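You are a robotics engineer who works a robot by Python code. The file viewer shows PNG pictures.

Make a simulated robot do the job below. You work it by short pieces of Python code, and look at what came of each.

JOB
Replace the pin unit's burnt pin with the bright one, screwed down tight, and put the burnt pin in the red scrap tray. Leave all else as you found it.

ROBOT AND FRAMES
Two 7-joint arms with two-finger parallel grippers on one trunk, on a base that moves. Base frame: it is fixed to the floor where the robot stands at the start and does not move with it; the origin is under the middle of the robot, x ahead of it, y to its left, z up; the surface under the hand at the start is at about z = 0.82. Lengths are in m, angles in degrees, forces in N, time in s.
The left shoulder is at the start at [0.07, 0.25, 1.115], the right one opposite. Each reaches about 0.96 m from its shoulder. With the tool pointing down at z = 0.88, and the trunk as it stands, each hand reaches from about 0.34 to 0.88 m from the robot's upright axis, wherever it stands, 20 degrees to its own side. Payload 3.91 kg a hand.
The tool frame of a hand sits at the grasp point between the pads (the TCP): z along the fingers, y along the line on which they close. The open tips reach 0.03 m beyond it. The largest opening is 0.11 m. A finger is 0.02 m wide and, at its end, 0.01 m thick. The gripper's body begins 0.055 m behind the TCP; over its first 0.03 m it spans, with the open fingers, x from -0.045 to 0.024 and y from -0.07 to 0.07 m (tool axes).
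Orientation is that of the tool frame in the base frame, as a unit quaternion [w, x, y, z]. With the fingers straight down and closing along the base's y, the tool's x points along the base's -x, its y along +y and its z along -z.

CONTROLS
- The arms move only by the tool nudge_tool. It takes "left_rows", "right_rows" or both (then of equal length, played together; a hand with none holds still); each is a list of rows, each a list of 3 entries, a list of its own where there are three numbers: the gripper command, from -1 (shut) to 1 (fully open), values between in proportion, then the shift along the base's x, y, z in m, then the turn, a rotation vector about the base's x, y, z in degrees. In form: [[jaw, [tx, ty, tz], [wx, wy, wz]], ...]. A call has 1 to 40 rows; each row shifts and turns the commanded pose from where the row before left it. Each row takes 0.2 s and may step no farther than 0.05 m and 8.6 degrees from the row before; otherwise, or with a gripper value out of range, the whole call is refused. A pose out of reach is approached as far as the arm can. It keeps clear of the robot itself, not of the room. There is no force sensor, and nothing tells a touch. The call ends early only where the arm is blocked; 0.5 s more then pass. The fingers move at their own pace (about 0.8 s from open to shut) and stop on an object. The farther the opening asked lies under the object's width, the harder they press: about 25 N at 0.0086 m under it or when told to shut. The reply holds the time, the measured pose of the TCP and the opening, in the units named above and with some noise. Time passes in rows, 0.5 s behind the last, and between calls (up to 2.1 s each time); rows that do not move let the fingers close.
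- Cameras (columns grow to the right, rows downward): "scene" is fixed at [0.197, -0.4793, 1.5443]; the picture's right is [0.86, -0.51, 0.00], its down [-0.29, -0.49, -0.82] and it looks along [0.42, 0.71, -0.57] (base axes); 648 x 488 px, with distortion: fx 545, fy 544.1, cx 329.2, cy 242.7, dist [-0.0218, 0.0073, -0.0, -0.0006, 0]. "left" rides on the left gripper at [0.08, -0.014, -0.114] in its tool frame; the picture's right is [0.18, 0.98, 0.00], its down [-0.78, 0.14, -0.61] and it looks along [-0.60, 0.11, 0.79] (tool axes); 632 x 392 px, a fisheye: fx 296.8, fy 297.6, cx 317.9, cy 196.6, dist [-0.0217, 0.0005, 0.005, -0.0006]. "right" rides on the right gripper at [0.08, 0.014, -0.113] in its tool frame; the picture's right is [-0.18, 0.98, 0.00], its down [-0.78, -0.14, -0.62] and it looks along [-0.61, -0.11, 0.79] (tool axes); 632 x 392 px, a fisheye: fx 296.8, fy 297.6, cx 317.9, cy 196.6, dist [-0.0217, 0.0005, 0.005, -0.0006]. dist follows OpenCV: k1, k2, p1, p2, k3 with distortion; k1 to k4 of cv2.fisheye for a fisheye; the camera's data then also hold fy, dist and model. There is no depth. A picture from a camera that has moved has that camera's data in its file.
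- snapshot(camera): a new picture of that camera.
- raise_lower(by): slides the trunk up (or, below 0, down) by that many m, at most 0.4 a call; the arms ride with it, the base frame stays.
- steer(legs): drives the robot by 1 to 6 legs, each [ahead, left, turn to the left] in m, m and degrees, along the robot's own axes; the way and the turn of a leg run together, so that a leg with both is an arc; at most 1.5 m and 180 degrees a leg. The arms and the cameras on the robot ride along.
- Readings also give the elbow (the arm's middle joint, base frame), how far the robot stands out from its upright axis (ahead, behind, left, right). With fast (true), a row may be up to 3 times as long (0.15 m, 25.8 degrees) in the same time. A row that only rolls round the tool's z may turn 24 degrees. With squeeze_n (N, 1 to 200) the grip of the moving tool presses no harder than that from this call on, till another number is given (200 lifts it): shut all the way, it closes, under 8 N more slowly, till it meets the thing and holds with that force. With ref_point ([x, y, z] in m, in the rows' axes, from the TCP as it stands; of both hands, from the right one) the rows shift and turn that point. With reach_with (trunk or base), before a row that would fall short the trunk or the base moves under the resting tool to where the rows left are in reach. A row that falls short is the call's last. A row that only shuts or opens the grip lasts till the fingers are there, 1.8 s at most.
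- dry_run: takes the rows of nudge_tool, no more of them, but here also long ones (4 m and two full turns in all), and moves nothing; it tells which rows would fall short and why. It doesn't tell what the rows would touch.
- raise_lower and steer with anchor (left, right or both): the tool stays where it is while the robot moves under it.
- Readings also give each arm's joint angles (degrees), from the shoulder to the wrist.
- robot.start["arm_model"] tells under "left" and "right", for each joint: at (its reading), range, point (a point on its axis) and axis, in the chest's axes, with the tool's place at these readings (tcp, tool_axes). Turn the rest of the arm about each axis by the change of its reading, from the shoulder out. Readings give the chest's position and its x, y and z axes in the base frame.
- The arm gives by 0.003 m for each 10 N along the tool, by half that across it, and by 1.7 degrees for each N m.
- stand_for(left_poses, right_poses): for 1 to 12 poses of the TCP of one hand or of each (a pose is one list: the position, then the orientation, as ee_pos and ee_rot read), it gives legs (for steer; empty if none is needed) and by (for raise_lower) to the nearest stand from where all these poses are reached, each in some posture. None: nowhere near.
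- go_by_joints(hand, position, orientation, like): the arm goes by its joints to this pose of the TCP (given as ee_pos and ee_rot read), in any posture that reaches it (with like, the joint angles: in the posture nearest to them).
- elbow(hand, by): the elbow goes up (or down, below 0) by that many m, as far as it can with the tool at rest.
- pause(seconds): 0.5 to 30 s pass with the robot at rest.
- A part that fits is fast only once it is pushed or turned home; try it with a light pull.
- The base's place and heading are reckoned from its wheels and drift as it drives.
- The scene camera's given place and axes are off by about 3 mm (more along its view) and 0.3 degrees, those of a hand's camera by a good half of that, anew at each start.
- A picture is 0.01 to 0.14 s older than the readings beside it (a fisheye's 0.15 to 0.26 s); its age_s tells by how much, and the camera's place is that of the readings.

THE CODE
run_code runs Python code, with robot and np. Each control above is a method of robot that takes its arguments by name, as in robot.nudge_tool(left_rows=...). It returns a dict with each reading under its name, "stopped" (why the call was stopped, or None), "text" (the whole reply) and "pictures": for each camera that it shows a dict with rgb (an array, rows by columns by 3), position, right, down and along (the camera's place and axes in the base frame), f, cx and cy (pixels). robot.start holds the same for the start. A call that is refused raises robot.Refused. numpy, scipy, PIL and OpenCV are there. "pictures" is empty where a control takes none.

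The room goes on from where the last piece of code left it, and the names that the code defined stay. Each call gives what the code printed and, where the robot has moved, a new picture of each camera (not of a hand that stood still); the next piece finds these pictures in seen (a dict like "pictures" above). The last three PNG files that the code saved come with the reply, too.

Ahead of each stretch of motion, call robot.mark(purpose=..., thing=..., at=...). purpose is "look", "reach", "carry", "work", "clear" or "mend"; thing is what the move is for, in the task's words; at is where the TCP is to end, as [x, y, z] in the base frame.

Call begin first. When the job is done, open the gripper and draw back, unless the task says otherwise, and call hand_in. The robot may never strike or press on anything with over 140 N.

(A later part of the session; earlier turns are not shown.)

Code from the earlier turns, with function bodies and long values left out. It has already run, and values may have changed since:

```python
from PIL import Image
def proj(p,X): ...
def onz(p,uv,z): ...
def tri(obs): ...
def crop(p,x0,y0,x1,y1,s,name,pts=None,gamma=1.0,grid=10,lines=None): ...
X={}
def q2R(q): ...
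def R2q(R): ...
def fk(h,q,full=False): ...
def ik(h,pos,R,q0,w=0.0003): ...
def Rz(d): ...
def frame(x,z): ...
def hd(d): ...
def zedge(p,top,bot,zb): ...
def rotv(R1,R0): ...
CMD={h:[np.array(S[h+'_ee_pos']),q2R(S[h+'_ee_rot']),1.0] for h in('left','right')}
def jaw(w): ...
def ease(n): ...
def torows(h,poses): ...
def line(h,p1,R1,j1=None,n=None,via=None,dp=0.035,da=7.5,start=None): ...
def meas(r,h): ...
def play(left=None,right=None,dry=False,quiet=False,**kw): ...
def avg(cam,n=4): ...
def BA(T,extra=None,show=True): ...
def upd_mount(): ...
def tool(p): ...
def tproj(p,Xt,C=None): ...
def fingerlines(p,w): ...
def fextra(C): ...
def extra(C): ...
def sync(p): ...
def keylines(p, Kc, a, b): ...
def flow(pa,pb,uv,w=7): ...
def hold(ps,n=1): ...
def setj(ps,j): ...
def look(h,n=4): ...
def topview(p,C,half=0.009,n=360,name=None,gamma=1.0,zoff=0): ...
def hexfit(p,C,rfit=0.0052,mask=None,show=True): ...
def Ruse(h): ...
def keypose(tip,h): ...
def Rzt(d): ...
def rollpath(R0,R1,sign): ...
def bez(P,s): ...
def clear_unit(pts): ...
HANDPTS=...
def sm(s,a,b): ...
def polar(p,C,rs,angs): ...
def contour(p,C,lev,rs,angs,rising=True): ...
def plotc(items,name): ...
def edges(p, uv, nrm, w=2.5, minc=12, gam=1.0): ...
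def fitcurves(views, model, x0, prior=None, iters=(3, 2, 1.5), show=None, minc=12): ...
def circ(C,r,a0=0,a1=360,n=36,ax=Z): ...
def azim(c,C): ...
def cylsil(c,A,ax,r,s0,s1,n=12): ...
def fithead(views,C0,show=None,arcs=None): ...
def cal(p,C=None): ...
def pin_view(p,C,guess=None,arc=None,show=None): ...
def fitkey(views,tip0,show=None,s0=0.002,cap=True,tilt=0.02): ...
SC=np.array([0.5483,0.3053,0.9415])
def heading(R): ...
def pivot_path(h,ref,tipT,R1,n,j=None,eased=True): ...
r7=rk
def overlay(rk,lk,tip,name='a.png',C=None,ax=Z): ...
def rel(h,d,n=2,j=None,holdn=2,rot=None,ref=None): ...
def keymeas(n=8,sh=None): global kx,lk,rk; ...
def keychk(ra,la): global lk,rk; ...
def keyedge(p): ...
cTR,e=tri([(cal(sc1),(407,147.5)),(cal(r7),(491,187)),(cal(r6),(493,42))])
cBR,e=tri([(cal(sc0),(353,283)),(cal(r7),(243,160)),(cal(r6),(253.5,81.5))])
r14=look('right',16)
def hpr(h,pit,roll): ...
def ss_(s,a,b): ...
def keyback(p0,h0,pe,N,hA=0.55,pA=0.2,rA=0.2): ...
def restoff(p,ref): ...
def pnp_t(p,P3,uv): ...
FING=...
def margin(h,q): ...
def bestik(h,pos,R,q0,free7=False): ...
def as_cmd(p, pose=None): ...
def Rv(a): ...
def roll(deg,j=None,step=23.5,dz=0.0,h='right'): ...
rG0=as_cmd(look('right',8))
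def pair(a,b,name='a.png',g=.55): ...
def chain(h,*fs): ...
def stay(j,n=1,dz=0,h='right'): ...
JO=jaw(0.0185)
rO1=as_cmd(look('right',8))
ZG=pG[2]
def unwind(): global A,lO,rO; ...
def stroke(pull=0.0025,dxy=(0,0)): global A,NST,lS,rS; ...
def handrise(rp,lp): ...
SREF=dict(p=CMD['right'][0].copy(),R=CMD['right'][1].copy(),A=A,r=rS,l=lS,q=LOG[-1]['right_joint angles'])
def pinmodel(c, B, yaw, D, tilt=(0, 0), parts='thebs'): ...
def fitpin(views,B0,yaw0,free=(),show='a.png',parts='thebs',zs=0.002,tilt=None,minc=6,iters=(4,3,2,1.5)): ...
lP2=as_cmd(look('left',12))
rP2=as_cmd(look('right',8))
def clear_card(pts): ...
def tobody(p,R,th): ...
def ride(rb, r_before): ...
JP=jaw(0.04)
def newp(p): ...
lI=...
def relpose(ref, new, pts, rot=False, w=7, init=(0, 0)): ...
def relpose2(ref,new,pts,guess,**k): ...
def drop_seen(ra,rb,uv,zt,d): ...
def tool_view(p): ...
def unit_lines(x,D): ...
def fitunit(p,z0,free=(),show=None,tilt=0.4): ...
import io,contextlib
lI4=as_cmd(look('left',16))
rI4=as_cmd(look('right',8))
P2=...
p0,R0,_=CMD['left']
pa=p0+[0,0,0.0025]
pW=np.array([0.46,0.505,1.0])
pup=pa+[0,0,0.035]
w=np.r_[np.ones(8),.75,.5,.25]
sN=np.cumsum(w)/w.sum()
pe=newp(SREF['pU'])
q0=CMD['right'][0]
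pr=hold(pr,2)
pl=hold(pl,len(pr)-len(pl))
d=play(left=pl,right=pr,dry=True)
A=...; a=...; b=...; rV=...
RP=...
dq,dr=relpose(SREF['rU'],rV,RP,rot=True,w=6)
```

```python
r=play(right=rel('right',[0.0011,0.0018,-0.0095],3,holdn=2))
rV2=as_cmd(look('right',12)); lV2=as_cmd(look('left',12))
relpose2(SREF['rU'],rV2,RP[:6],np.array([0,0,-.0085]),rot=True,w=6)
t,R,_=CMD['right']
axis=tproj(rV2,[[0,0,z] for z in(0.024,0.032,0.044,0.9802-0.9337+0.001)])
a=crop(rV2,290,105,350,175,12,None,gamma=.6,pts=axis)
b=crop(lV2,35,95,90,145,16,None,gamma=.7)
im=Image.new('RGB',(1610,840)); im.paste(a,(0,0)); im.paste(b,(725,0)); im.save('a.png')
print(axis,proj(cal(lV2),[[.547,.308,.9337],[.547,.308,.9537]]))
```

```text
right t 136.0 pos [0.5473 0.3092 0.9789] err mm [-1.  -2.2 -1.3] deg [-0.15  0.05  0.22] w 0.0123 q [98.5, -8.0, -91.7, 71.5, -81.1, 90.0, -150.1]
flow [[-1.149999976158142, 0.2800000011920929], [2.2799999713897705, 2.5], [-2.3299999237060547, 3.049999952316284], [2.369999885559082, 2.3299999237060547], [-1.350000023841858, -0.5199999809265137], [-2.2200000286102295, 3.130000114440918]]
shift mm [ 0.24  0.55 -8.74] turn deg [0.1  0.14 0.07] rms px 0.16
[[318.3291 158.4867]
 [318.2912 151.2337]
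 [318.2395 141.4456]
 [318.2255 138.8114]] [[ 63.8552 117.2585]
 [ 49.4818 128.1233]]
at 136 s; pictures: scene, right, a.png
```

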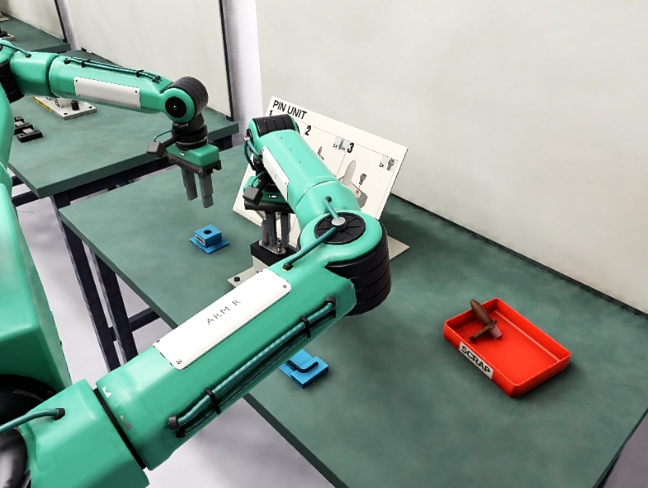

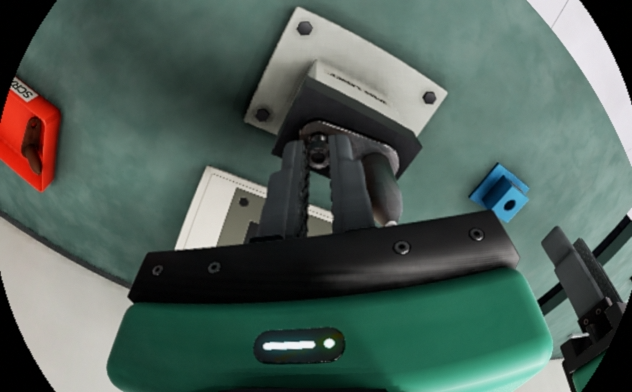

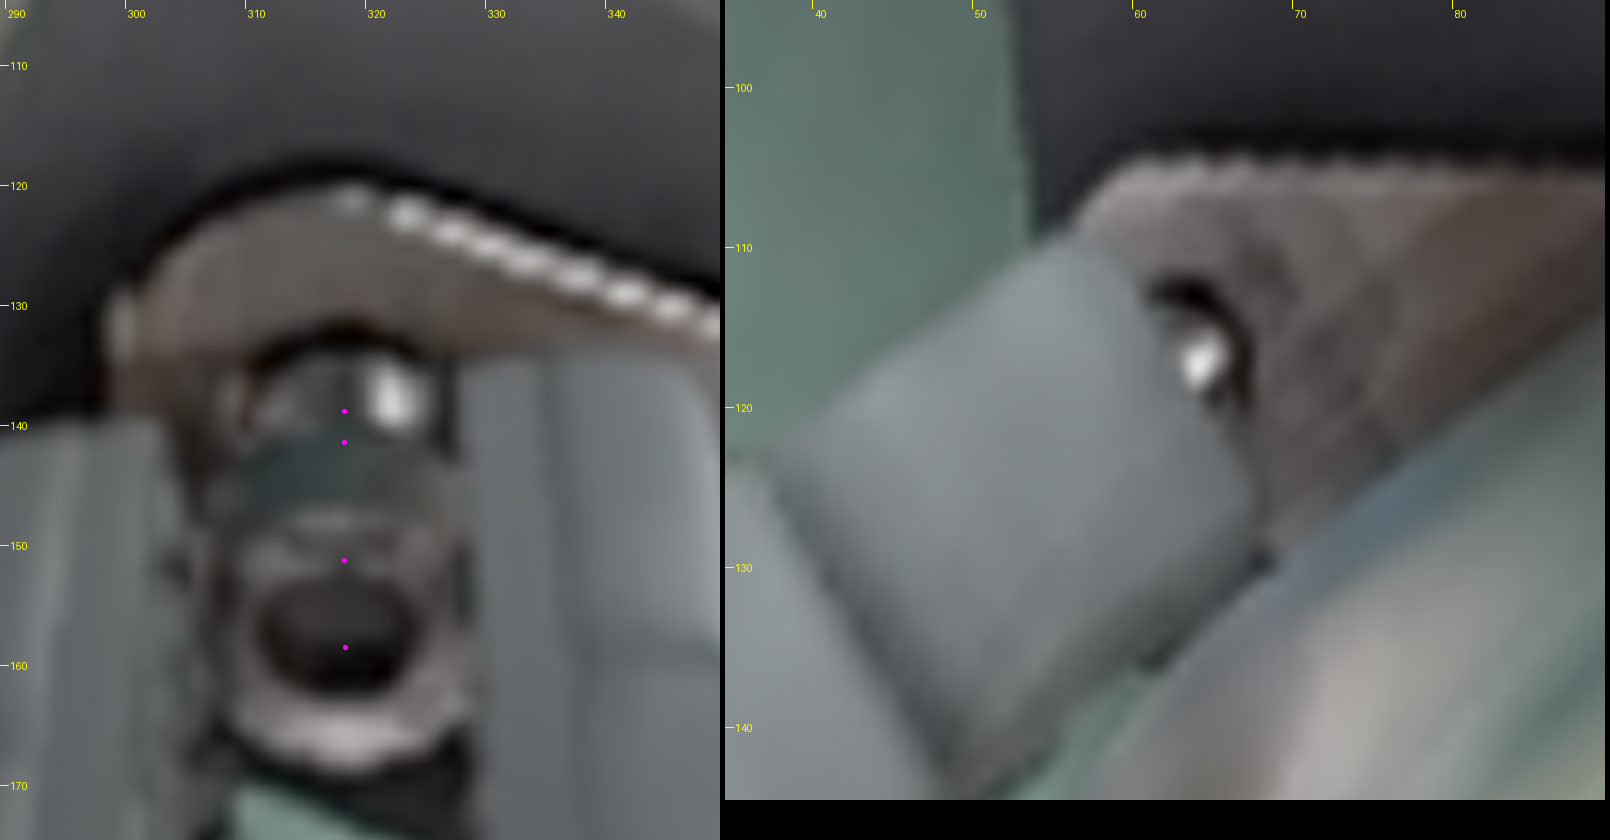

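```python
p0,R0,_=CMD['right']; dxy=np.array([-0.0001,-0.0004,0])
r=play(right=hold([(p0+dxy-[0,0,d],R0,-1) for d in(0.001,0.003,0.0055,0.008,0.010)],2))
rV3=as_cmd(look('right',12)); lV3=as_cmd(look('left',12))
relpose2(SREF['rU'],rV3,RP[:6],np.array([0,0,-.0187]),rot=True,w=6)
print('screw in hand',np.array(flow(SREF['rU'],rV3,(318,157),9))-(318,157))
def pair2(a,b,name='a.png'):
    ia=crop(a,290,105,350,175,12,None,gamma=.6); ib=crop(b,35,95,90,145,16,None,gamma=.7)
    im=Image.new('RGB',(1610,840)); im.paste(ia,(0,0)); im.paste(ib,(725,0)); im.save(name)
pair2(rV3,lV3)
```

```text
right t 137.5 pos [0.5467 0.3102 0.9711] err mm [-1.5 -0.8  0.9] deg [ 0.    0.   -0.03] w 0.0123 q [97.9, -7.8, -92.2, 71.9, -81.7, 89.3, -149.8]
flow [[-0.30000001192092896, 1.0099999904632568], [6.329999923706055, 5.679999828338623], [-2.799999952316284, 6.369999885559082], [6.710000038146973, 5.329999923706055], [-0.8500000238418579, -0.5600000023841858], [-3.430000066757202, 6.679999828338623]]
shift mm [  0.87  -0.08 -17.47] turn deg [0.08 0.12 0.09] rms px 0.13
screw in hand [ 0.7683 -0.2491]
at 138 s; pictures: scene, right, a.png
```

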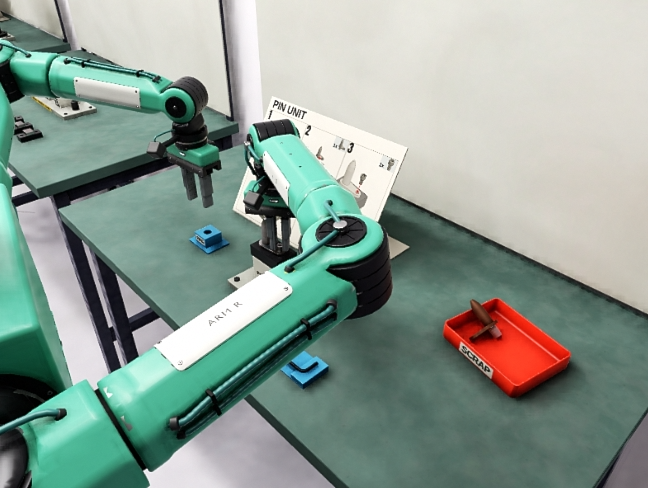

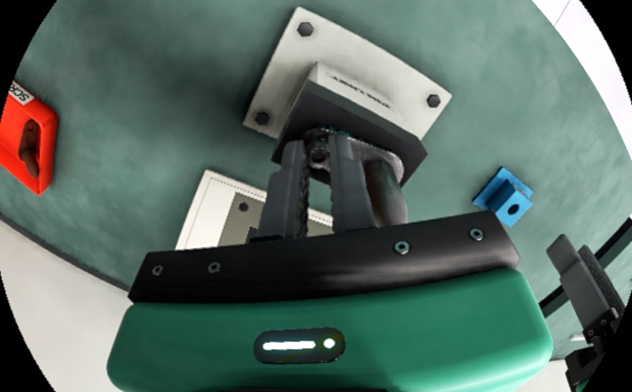

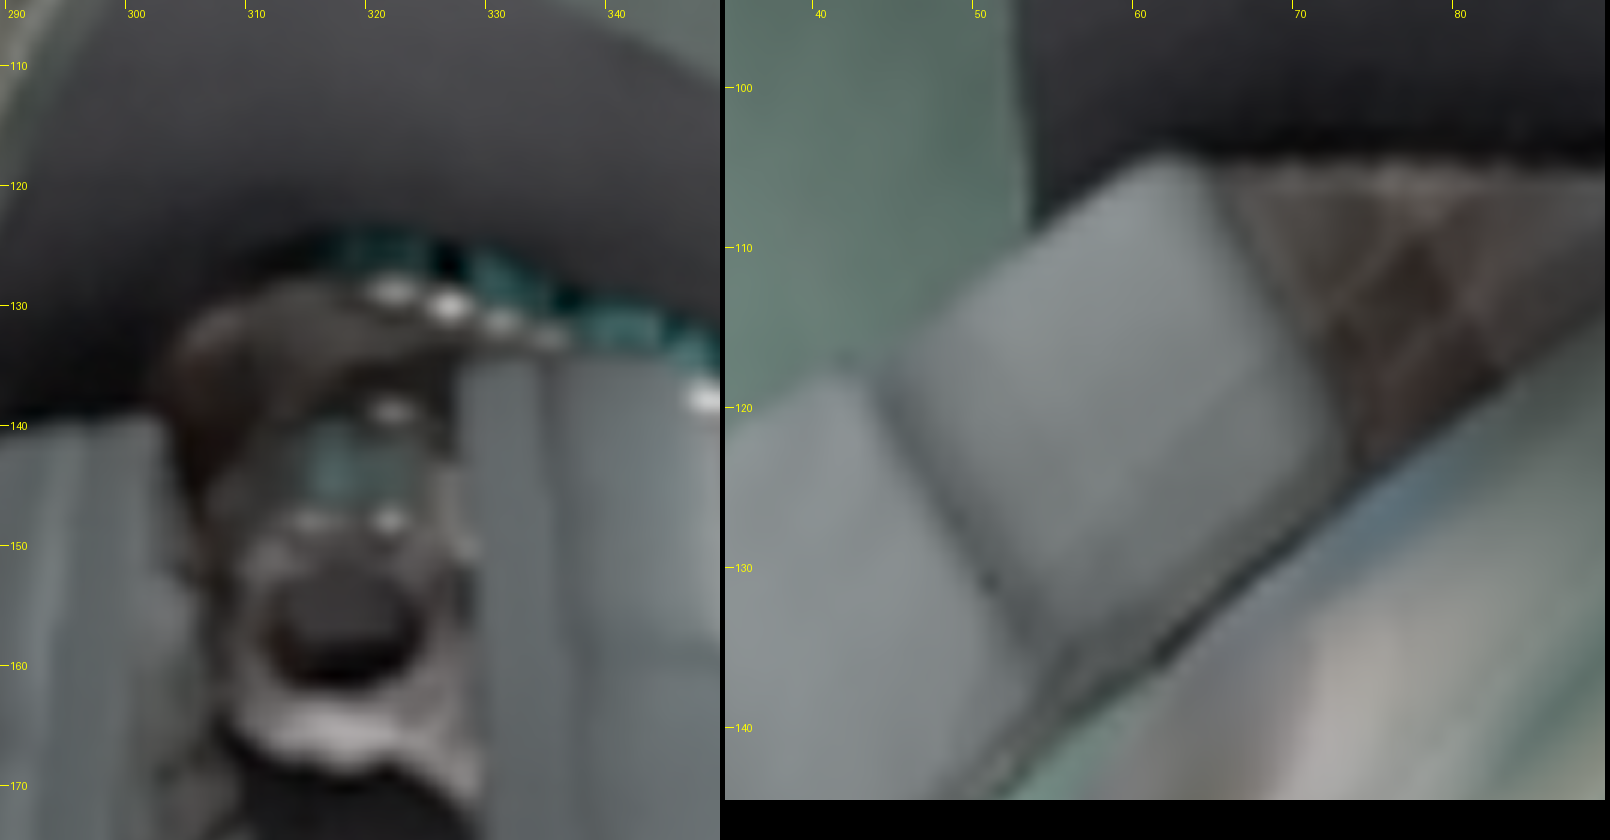

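```python
robot.mark(purpose='work',thing='screw, turning it in',at=[float(a) for a in CMD['right'][0]-[0,0,.005]])
ZC=CMD['right'][0][2]+0.0015   # command height of first contact
r=play(right=chain('right',lambda:stay(-1,1,-0.001),lambda:hold(roll(-320,step=16),2))); A-=320
rW=as_cmd(look('right',8)); lW=as_cmd(look('left',8)); pair2(rW,lW)
CPT=[((254,79),.836),((354,39),.836),((398,165),.836),((234,73),.8315),((364,19),.8315),((413,172),.8315)]
print('against the first grip (screw fully in, hand at ZG):'); relpose2(rG0,rW,CPT,np.array([0,0,.004]),rot=True,w=6)
print('screw in hand',np.array(flow(rG0,rW,(318,159),9))-(318,159))
```

```text
right t 142.2 pos [0.5472 0.3092 0.9693] err mm [-1.  -1.8  0.1] deg [-0.49 -0.   -0.2 ] w 0.0123 q [115.8, -12.5, -116.3, 71.8, -54.3, 71.2, 163.0]
against the first grip (screw fully in, hand at ZG):
flow [[0.25999999046325684, -3.690000057220459], [0.12999999523162842, -1.149999976158142], [-2.6600000858306885, -1.649999976158142], [0.7200000286102295, -3.450000047683716], [0.03999999910593033, -0.9300000071525574], [-3.630000114440918, -1.7400000095367432]]
shift mm [-0.09  1.1   3.82] turn deg [0.05 0.14 1.1 ] rms px 0.23
screw in hand [-0.0081 -0.4773]
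at 142 s; pictures: scene, right, a.png
```

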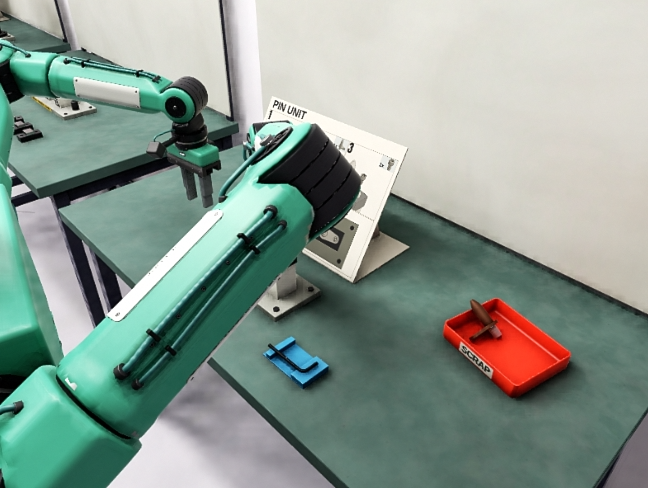

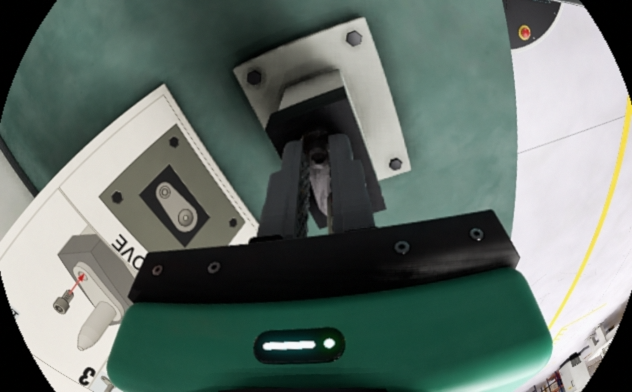

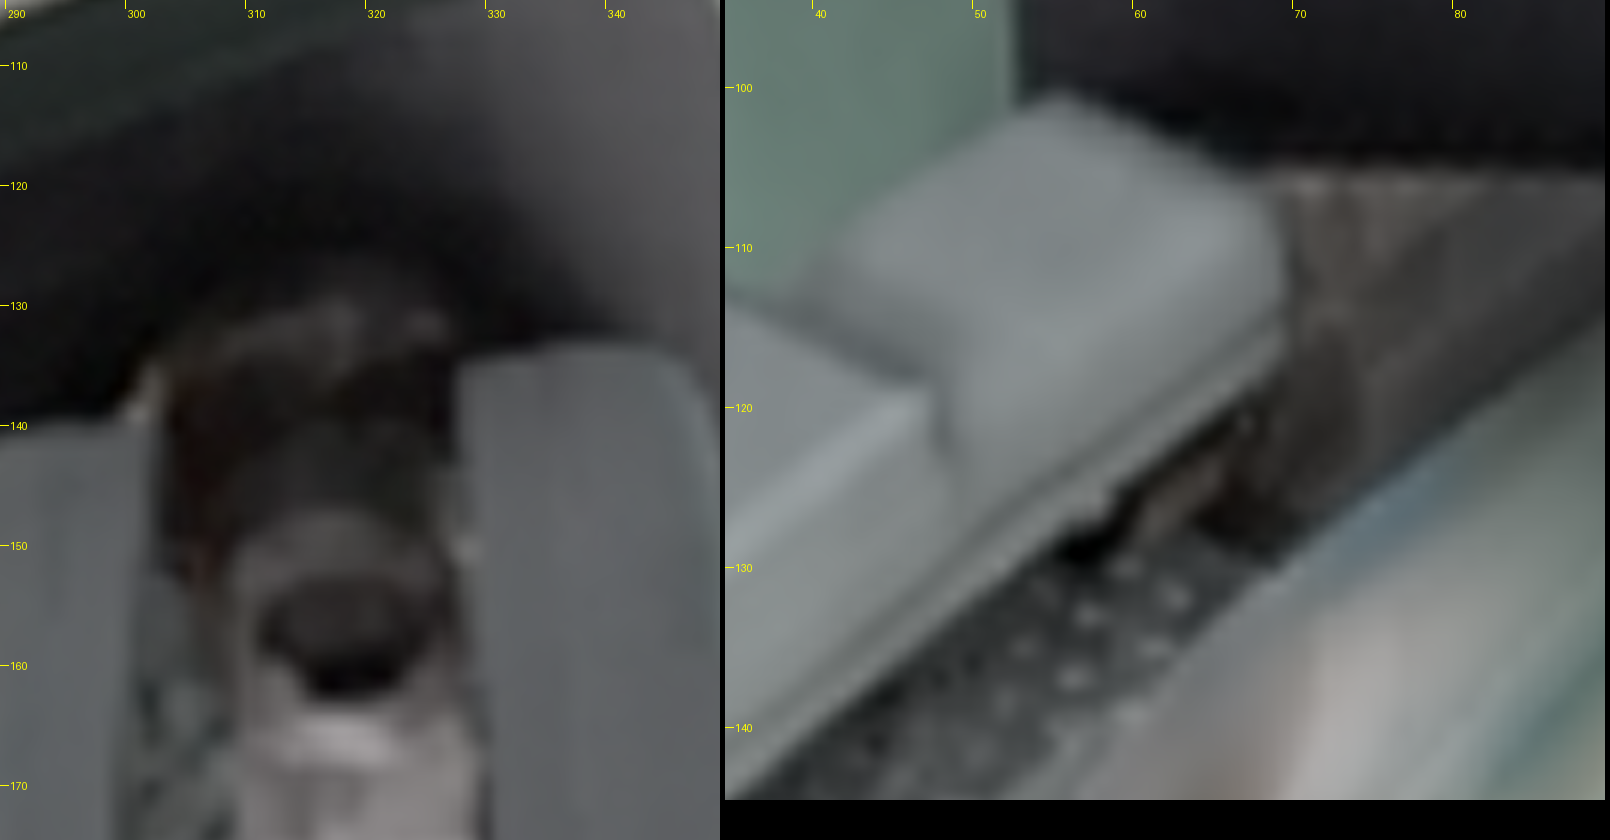

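```python
r=play(right=stay(-1,3,0.0035))
rW2=as_cmd(look('right',8)); lW2=as_cmd(look('left',8))
relpose(rW,rW2,[((254,75),.836),((354,38),.836),((395,163),.836),((235,70),.8315),((364,18),.8315),((410,170),.8315)],w=6)
print('finger in left view',np.array(flow(lW,lW2,(56,101),6))-(56,101),'screw in hand',np.array(flow(rW,rW2,(318,159),9))-(318,159))
```

```text
right t 142.9 pos [0.5472 0.3092 0.9693] err mm [-1.  -1.8 -3.4] deg [-0.49  0.16  0.05] w 0.0123 q [115.8, -12.5, -116.3, 71.9, -54.3, 71.2, 162.8]
flow [[-0.11999999731779099, 2.1700000762939453], [-0.9700000286102295, -0.20000000298023224], [1.8899999856948853, -0.8299999833106995], [0.12999999523162842, 1.8200000524520874], [-1.309999942779541, -0.4699999988079071], [2.1600000858306885, -1.0399999618530273]]
shift mm [ 0.23 -0.49 -0.34] turn deg [-0.   -0.   -1.22] rms px 0.17
finger in left view [-0.1278 -0.3215] screw in hand [-0.135  -0.1201]
at 143 s; pictures: scene
```

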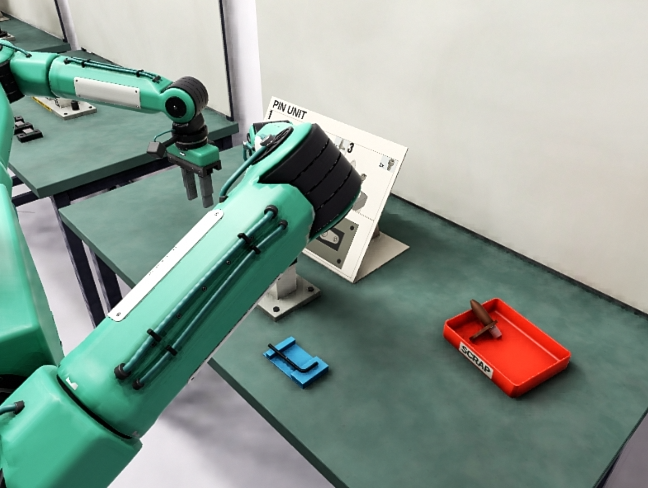

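```python
ZI=0.9698
def rewind():
    global A,rO,lO
    z=CMD['right'][0][2]
    r=play(right=chain('right',lambda:stay(-1,1,ZI-z),lambda:stay(JO,2),lambda:hold(roll(320),2))); A+=320
    rO=as_cmd(look('right',8)); lO=as_cmd(look('left',8)); pair2(rO,lO)
    C=CMD['right'][0]-[0,0,0.024]; x,e=fithead([rO],C,'b.png'); d=x[:2]-C[:2]; print('head offset from the hand axis',np.round(d*1000,2),'r',round(x[3]*1000,2),round(e,2)); return d
d=rewind()
```

```text
right t 146.8 pos [0.547  0.3093 0.9693] err mm [-1.2 -1.7 -0.5] deg [-0.2   0.41  0.48] w 0.0182 q [97.1, -7.8, -91.9, 71.9, -82.2, 89.6, -150.2]
head offset from the hand axis [0.7  0.18] r 6.62 0.48
at 147 s; pictures: scene, right, a.png, b.png
```

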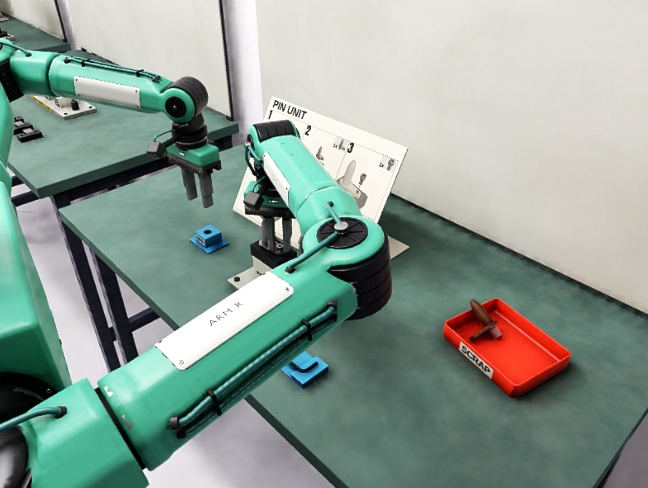

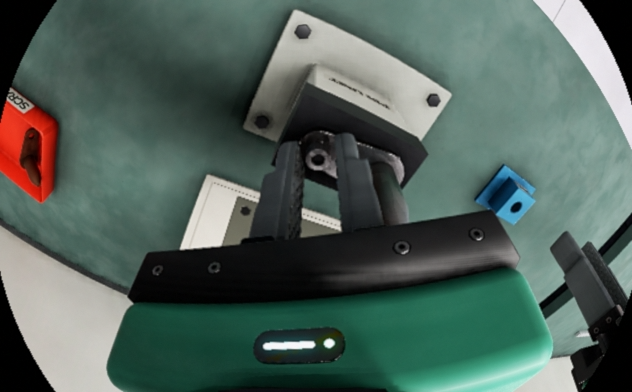

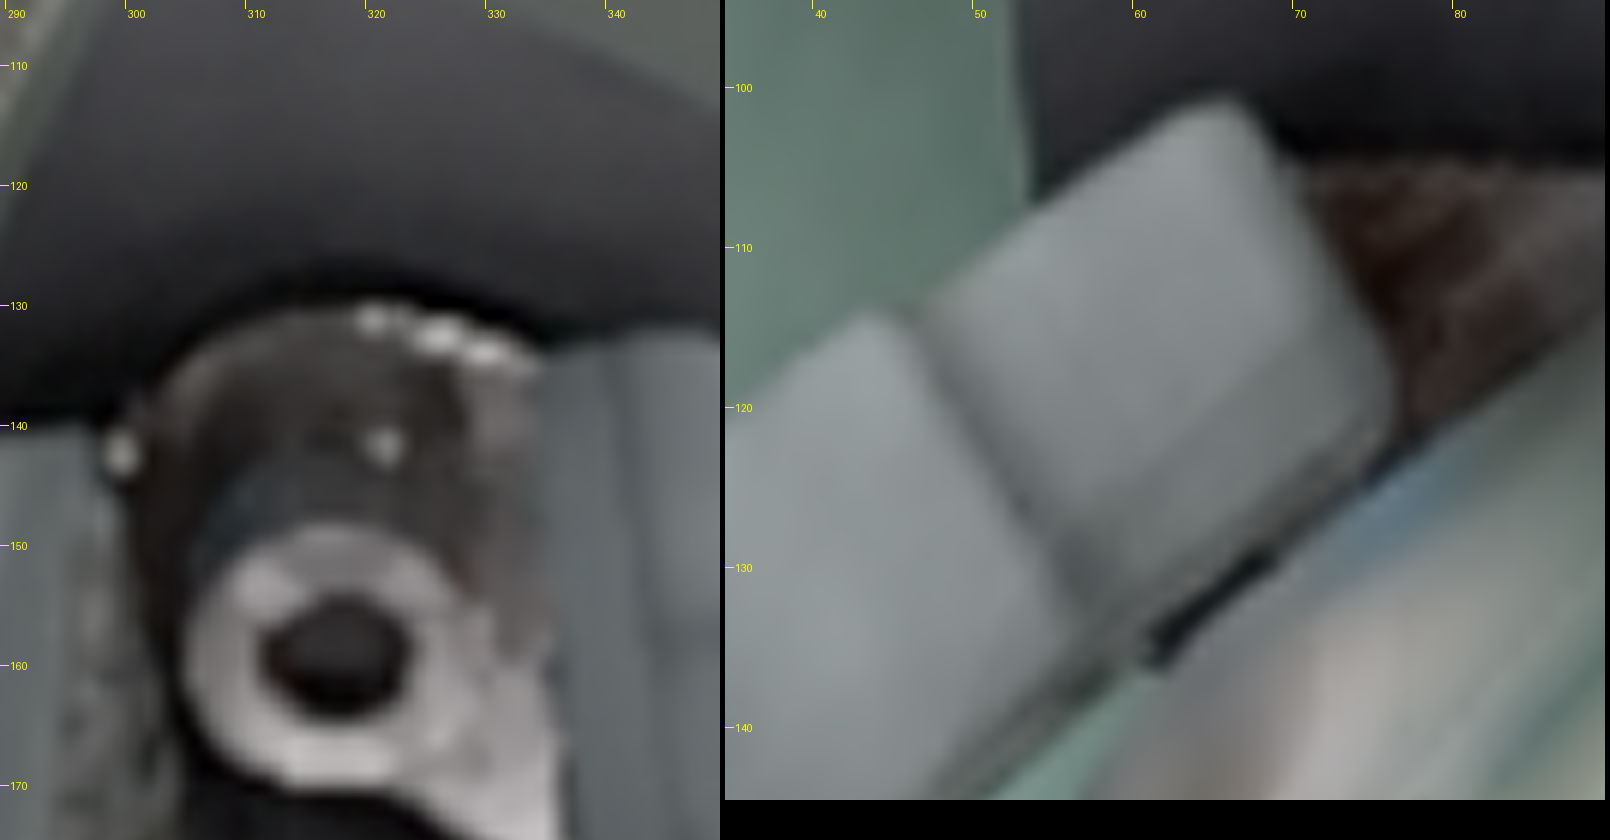

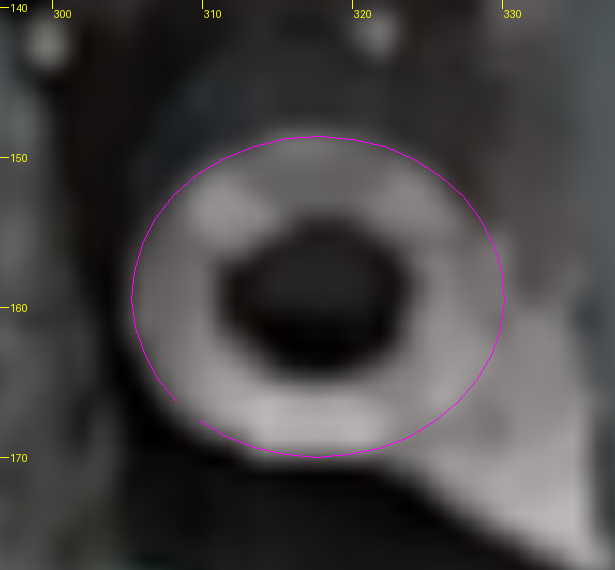

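```python
def stroke_in(d=(0,0),deg=320):
    global A,ZI,rS,lS,rS0
    p,R,j=CMD['right']; d=np.clip(0.8*np.array(d),-.0008,.0008); p1=p+np.r_[d,0]
    pre=[(p1,R,JO)]*2 if np.linalg.norm(d)>0.0004 else []
    if not pre: p1=p
    r=play(right=chain('right',lambda:pre+[(p1,R,-1)]*2,lambda:stay(-1,1,-0.001),lambda:hold(roll(-deg),3))); A-=deg; ZI-=0.0011*deg/320
    rS=as_cmd(look('right',8)); lS=as_cmd(look('left',8)); pair2(rS,lS)
    b=io.StringIO()
    if deg==320:
        with contextlib.redirect_stdout(b): relpose2(rG0,rS,CPT,np.array([0,0,ZI-ZG]),rot=True,w=6)
        print('against first grip:',b.getvalue().split('\n')[1],'screw in hand',np.round(np.array(flow(rG0,rS,(318,159),9))-(318,159),2))
stroke_in(d); d=rewind(); stroke_in(d)
```

```text
right t 151.5 pos [0.5474 0.3092 0.9677] err mm [-1.3 -1.9 -1.1] deg [-0.41  0.4   0.05] w 0.0122 q [114.8, -12.1, -115.4, 71.7, -55.4, 71.7, 163.0]
against first grip: shift mm [-0.21  0.5   2.34] turn deg [0.25 0.25 0.02] rms px 0.15 screw in hand [ 0.21 -0.16]
right t 155.8 pos [0.5484 0.3104 0.9688] err mm [-0.3 -0.7  0.1] deg [-0.24  0.52  0.22] w 0.019 q [97.4, -7.8, -91.9, 71.6, -81.9, 89.7, -150.3]
head offset from the hand axis [ 0.27 -1.42] r 6.44 0.5
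right t 160.4 pos [0.5466 0.309  0.967 ] err mm [-2.4 -1.3 -0.7] deg [-0.33  0.32 -0.44] w 0.0115 q [114.2, -11.9, -115.0, 72.0, -56.4, 71.7, 164.0]
against first grip: shift mm [0.17 0.6  1.44] turn deg [ 0.16  0.42 -0.12] rms px 0.24 screw in hand [0.51 0.23]
at 160 s; pictures: scene, right, b.png, a.png
```

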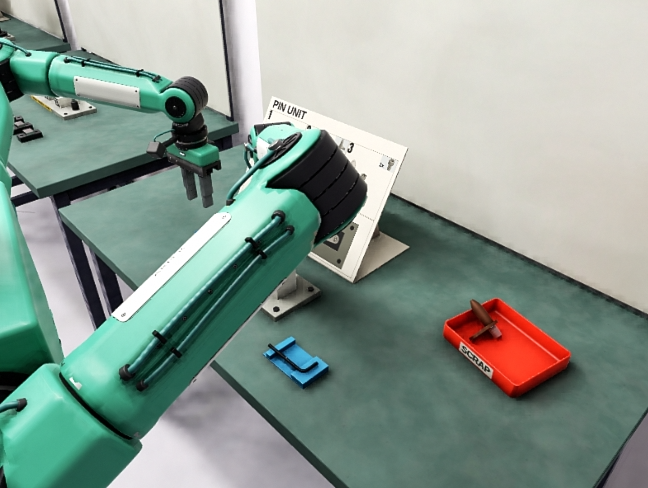

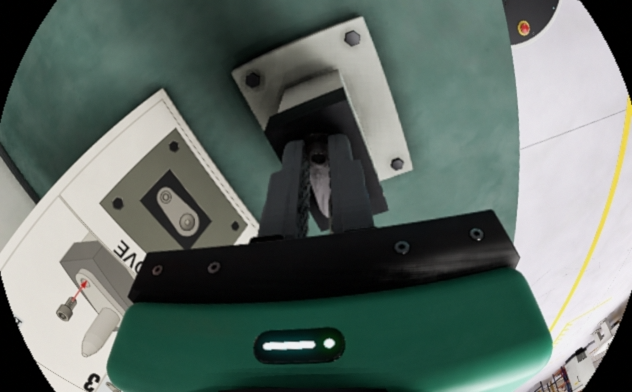

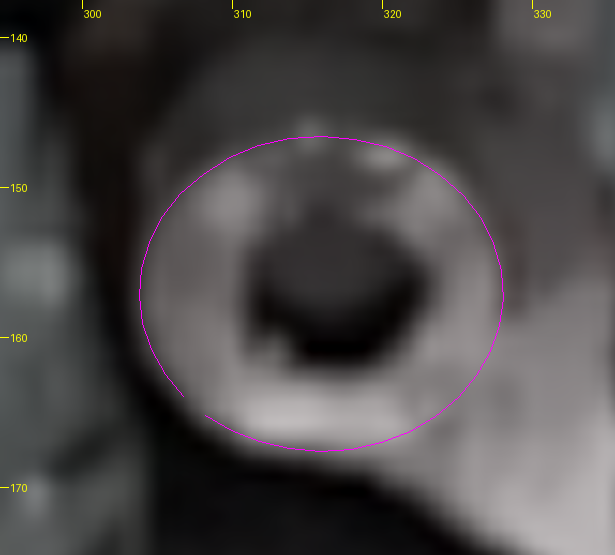

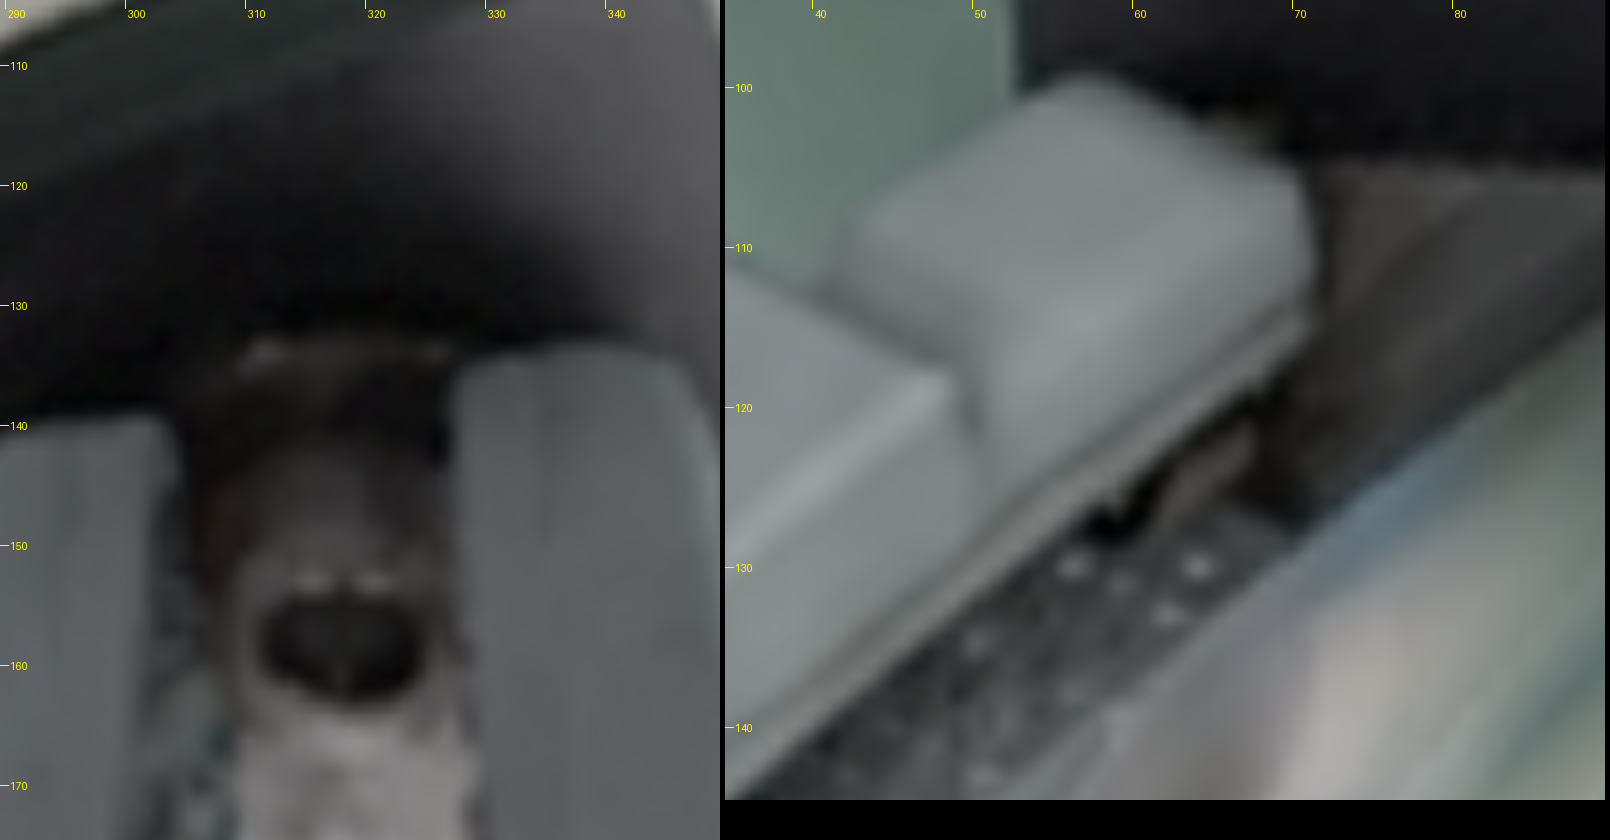

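```python
d=rewind(); rO4=rO; stroke_in(d)
```

```text
right t 164.5 pos [0.5486 0.309  0.9673] err mm [-0.4 -1.3 -0.3] deg [-0.24  0.52  0.07] w 0.0186 q [96.8, -7.8, -91.6, 71.6, -82.5, 89.8, -150.1]
head offset from the hand axis [-0.17  0.31] r 6.56 0.38
right t 168.9 pos [0.5467 0.3086 0.9658] err mm [-2.3 -1.7 -0.8] deg [-0.16  0.16 -0.11] w 0.0124 q [113.6, -11.5, -114.2, 72.1, -57.4, 72.1, 164.2]
against first grip: shift mm [-0.05  0.51  0.5 ] turn deg [ 0.18  0.2  -0.29] rms px 0.2 screw in hand [0.07 0.44]
at 169 s; pictures: scene, b.png, a.png
```

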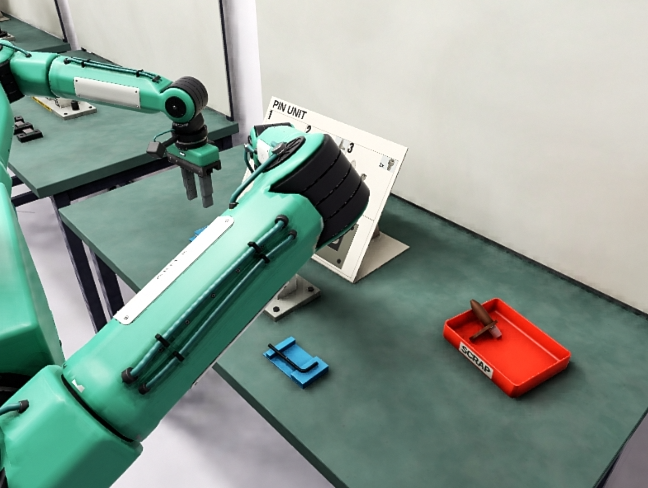

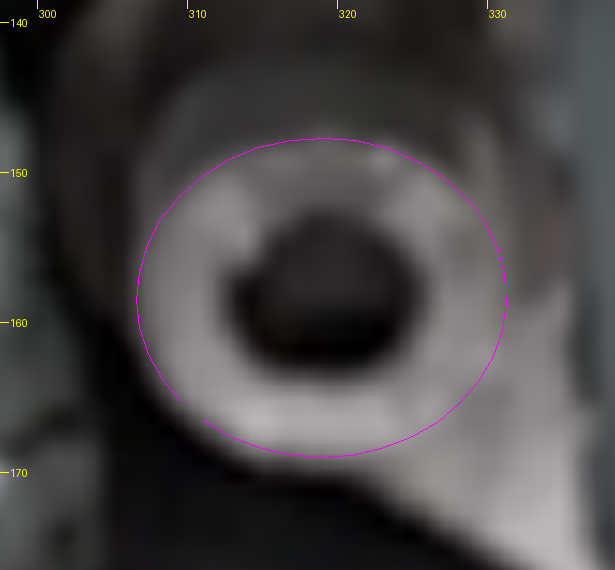

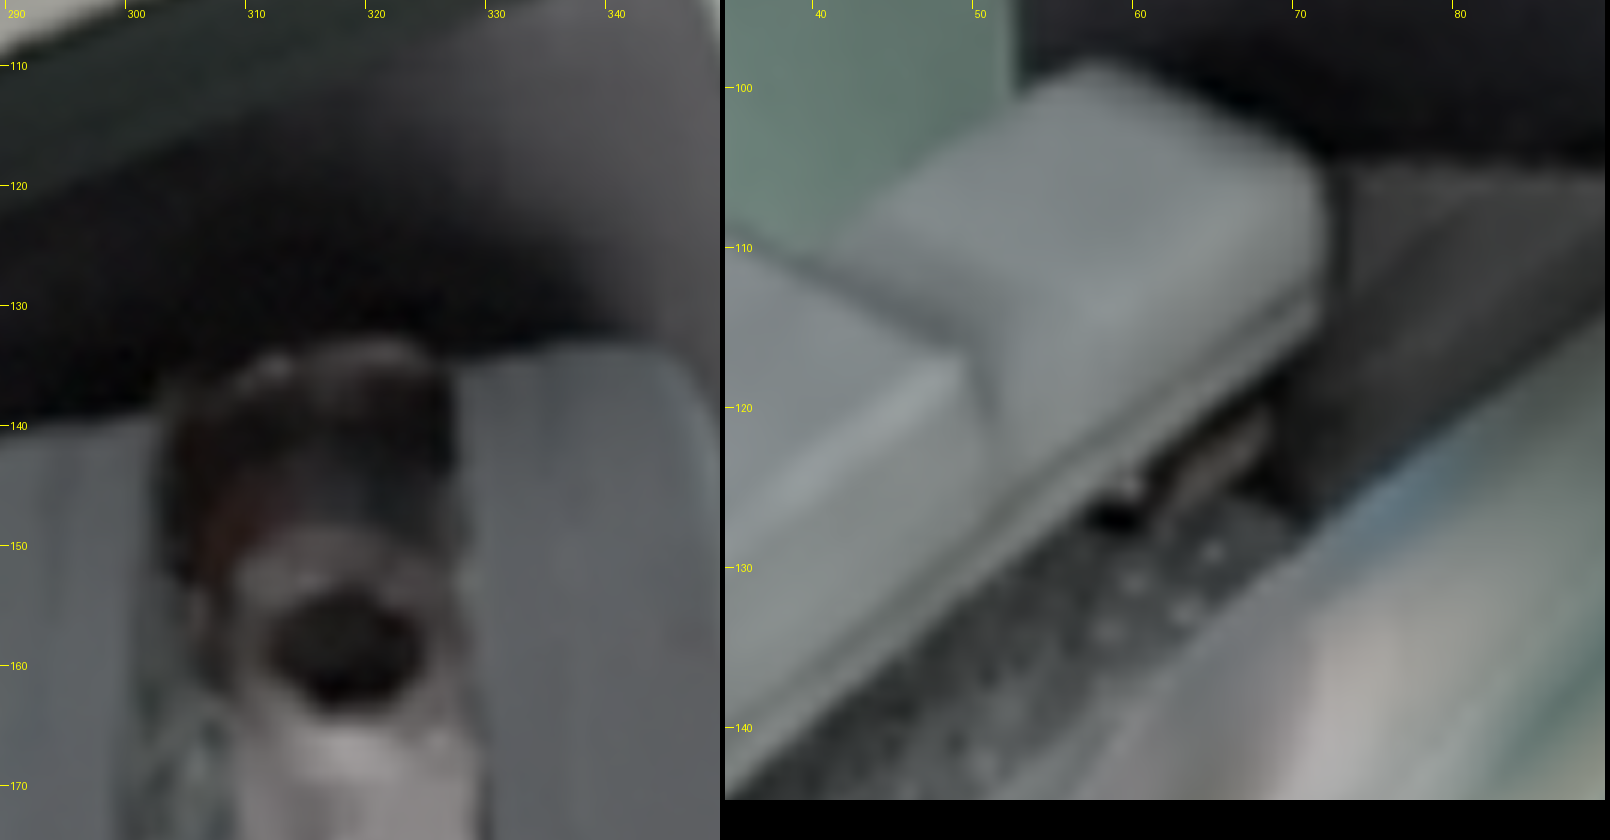

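```python
d=rewind(); rO5=rO
p,R,j=CMD['right']; dd=np.clip(0.8*d,-.0008,.0008); p1=p+np.r_[dd,0] if np.linalg.norm(dd)>0.0004 else p
pre=[(p1,R,JO)]*2 if p1 is not p else []
r=play(right=chain('right',lambda:pre+[(p1,R,-1)]*2,lambda:stay(-1,1,-0.0008),lambda:hold(roll(-320),3))); A-=320
rS=as_cmd(look('right',12)); lS=as_cmd(look('left',8))
relpose2(rG0,rS,CPT,np.array([0,0,0]),rot=True,w=6); print(np.round(np.array(flow(rG0,rS,(318,159),9))-(318,159),2))
ims=[crop(p,303,144,333,174,16,None,gamma=.55,grid=5) for p in(rO5,rS,rG0)]; Image.fromarray(np.hstack([np.array(i) for i in ims])).save('a.png')
```

```text
right t 172.8 pos [0.5467 0.3072 0.9657] err mm [-2.3 -3.1 -0.8] deg [-0.1   0.21  0.33] w 0.0182 q [96.7, -7.5, -91.5, 72.2, -82.9, 89.9, -150.1]
head offset from the hand axis [0.46 0.9 ] r 6.65 0.49
right t 177.6 pos [0.5457 0.3098 0.9662] err mm [-3.6 -1.2  0.5] deg [-0.08  0.4  -0.11] w 0.0124 q [112.5, -11.2, -112.8, 72.0, -59.1, 73.1, 164.7]
flow [[-1.440000057220459, -2.0899999141693115], [-1.059999942779541, -2.200000047683716], [-0.6899999976158142, -1.9299999475479126], [-1.2300000190734863, -1.4700000286102295], [-1.149999976158142, -2.380000114440918], [-1.2000000476837158, -2.2300000190734863]]
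shift mm [-0.04  1.38  0.2 ] turn deg [ 0.26  0.25 -0.01] rms px 0.2
[-0.27 -1.38]
at 178 s; pictures: scene, b.png, a.png
```

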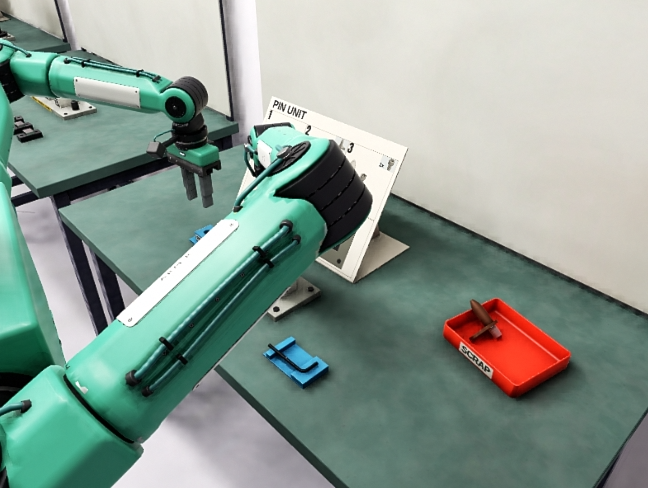

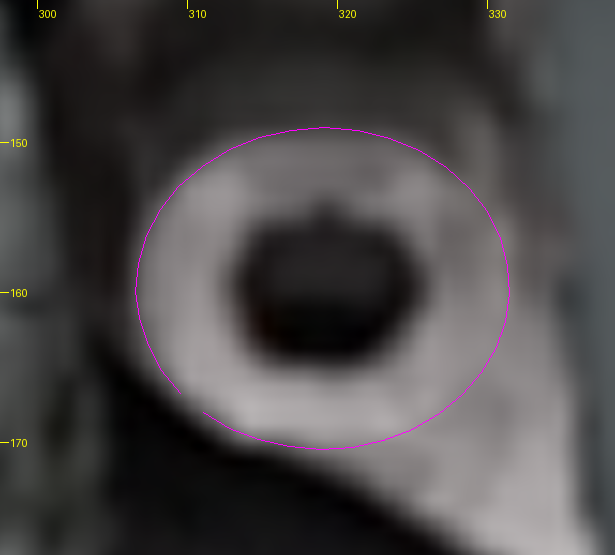

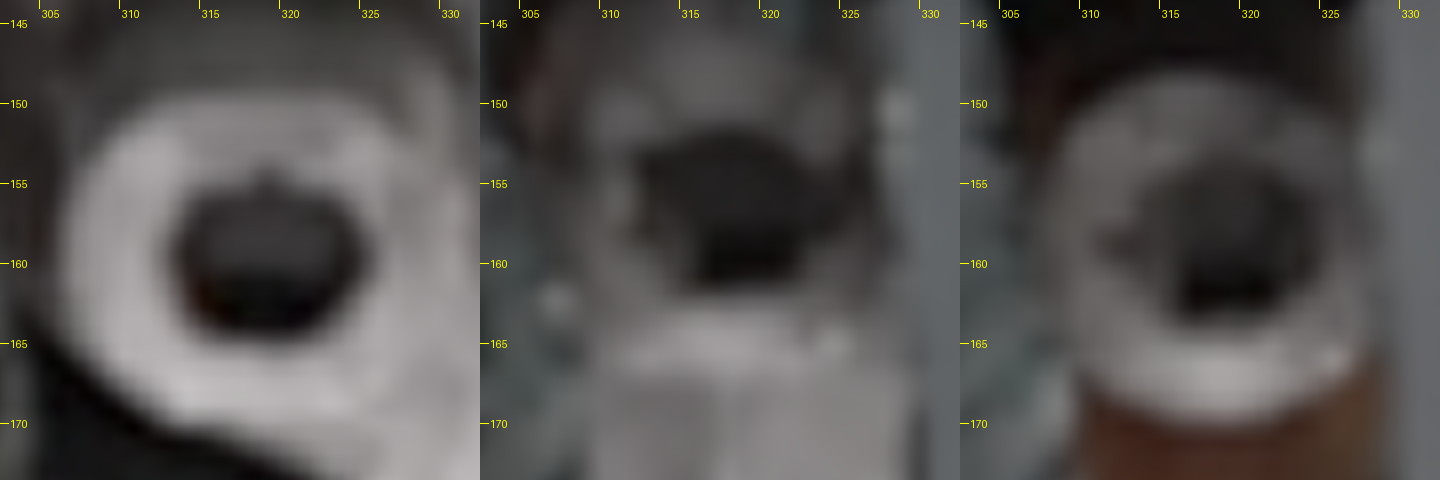

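```python
def hexang(p,C=None,name=None):
    t,R=tool(p); C0=t-[0,0,0.024] if C is None else C
    x,e=fithead([p],C0); C=x[:3]; an=np.arange(0,360,3.)
    Pm=polar(p,C,np.linspace(0.0027,0.0036,7),an); ring=polar(p,C,np.array([0.0045,0.005]),an).mean(1); inner=polar(p,C,np.array([0.0015,0.002]),an).mean(1)
    v=(Pm.mean(1)-inner)/np.maximum(ring-inner,5); v=np.clip(v,-.2,1.2); c=(v*np.exp(6j*np.radians(an))).mean()
    a=(np.degrees(np.angle(c))/6)%60; print('flats at',round(a,1),'strength',round(abs(c),3)); return a,C
for p in(rO4,rO5,rO1): hexang(p)
hexang(r14,SC); hexang(r7,SC)
ZI=0.9660; z=CMD['right'][0][2]
r=play(right=chain('right',lambda:stay(-1,1,ZI-z),lambda:stay(JO,2),lambda:hold(roll(188),3))); A+=188
rO6=as_cmd(look('right',12)); a6,C6_=hexang(rO6); print((C6_-CMD['right'][0])*1000)
topview(rO6,C6_,n=500,name='a.png',gamma=.6)
```

```text
flats at 32.2 strength 0.015
flats at 32.9 strength 0.003
flats at 24.3 strength 0.027
flats at 9.0 strength 0.013
flats at 45.9 strength 0.042
right t 180.5 pos [0.5479 0.3101 0.9669] err mm [-1.4 -0.9  0.9] deg [-0.01  0.16  0.07] w 0.0183 q [100.9, -8.0, -97.0, 71.9, -77.2, 85.2, -18.6]
flats at 52.7 strength 0.038
[  0.9148  -0.223  -24.    ]
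at 181 s; pictures: scene, right, a.png
```

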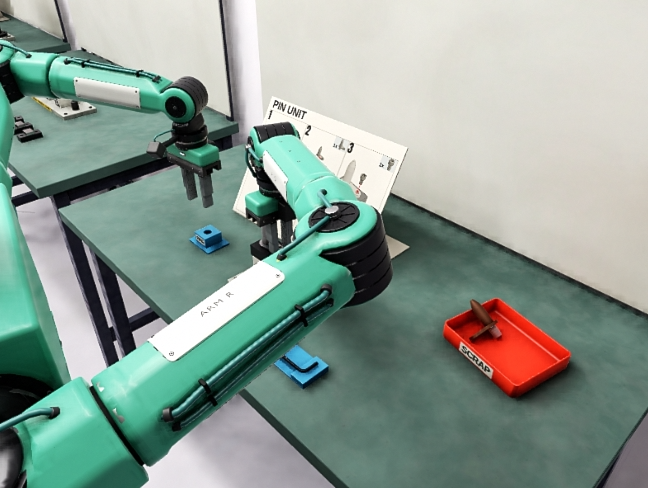

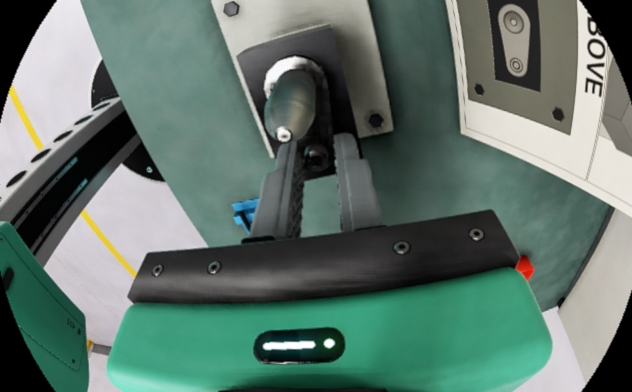

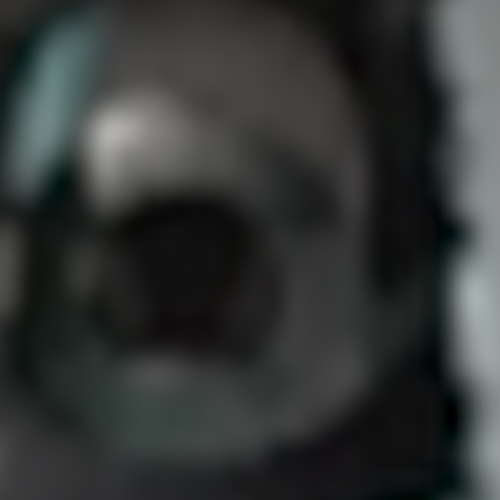

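```python
p,R,j=CMD['right']; p1=p+[0.0003,-0.0003,0]
r=play(right=chain('right',lambda:[(p1,R,-1)]*3,lambda:hold(roll(-170,step=17),3))); A-=170
rS=as_cmd(look('right',12)); lS=as_cmd(look('left',8)); q_a=r['right_joint angles']
r=play(right=stay(JO,3))
rS2=as_cmd(look('right',12)); lS2=as_cmd(look('left',8))
c=cal(rS); P3=np.array([newp(X[k]) for k in('bolt_nr','bolt_fr','bolt_nl','plate_fr','plate_nl')]+[newp(cBR),newp(cTR)]); uv=proj(c,P3); print(uv)
relpose(rS,rS2,[(tuple(np.round(a)),P[2]) for a,P in zip(uv,P3) if 10<a[1]<200 and 10<a[0]<620],w=8)
ims=[crop(p,303,144,333,174,16,None,gamma=.55,grid=5) for p in(rS,rS2)]; Image.fromarray(np.hstack([np.array(i) for i in ims])).save('a.png')
hexang(rS2)
```

```text
right t 184.1 pos [0.5468 0.3084 0.9659] err mm [-2.8 -2.3 -0.1] deg [-0.53  0.24 -0.05] w 0.0117 q [111.4, -10.8, -111.2, 71.7, -61.1, 74.9, 147.3]
right t 185.1 pos [0.5483 0.3089 0.9663] err mm [-1.3 -1.8  0.3] deg [-0.25  0.04 -0.05] w 0.0187 q [111.4, -10.7, -111.2, 71.8, -61.3, 74.5, 147.4]
[[ 373.3361   52.7688]
 [ 264.5865   61.2711]
 [ 373.7438  183.4666]
 [ 245.451    47.0994]
 [ 386.3224  191.1515]
 [ 167.055    40.2772]
 [-126.0007  248.1017]]
flow [[2.450000047683716, -0.6299999952316284], [1.909999966621399, -0.44999998807907104], [2.809999942779541, -0.2800000011920929], [2.1600000858306885, -0.3199999928474426], [2.359999895095825, -0.6399999856948853], [1.6699999570846558, -0.10000000149011612]]
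shift mm [ 2.02  0.78 -0.23] turn deg [-0.   -0.   -0.28] rms px 0.16
flats at 30.3 strength 0.051
at 185 s; pictures: scene, right, a.png
```

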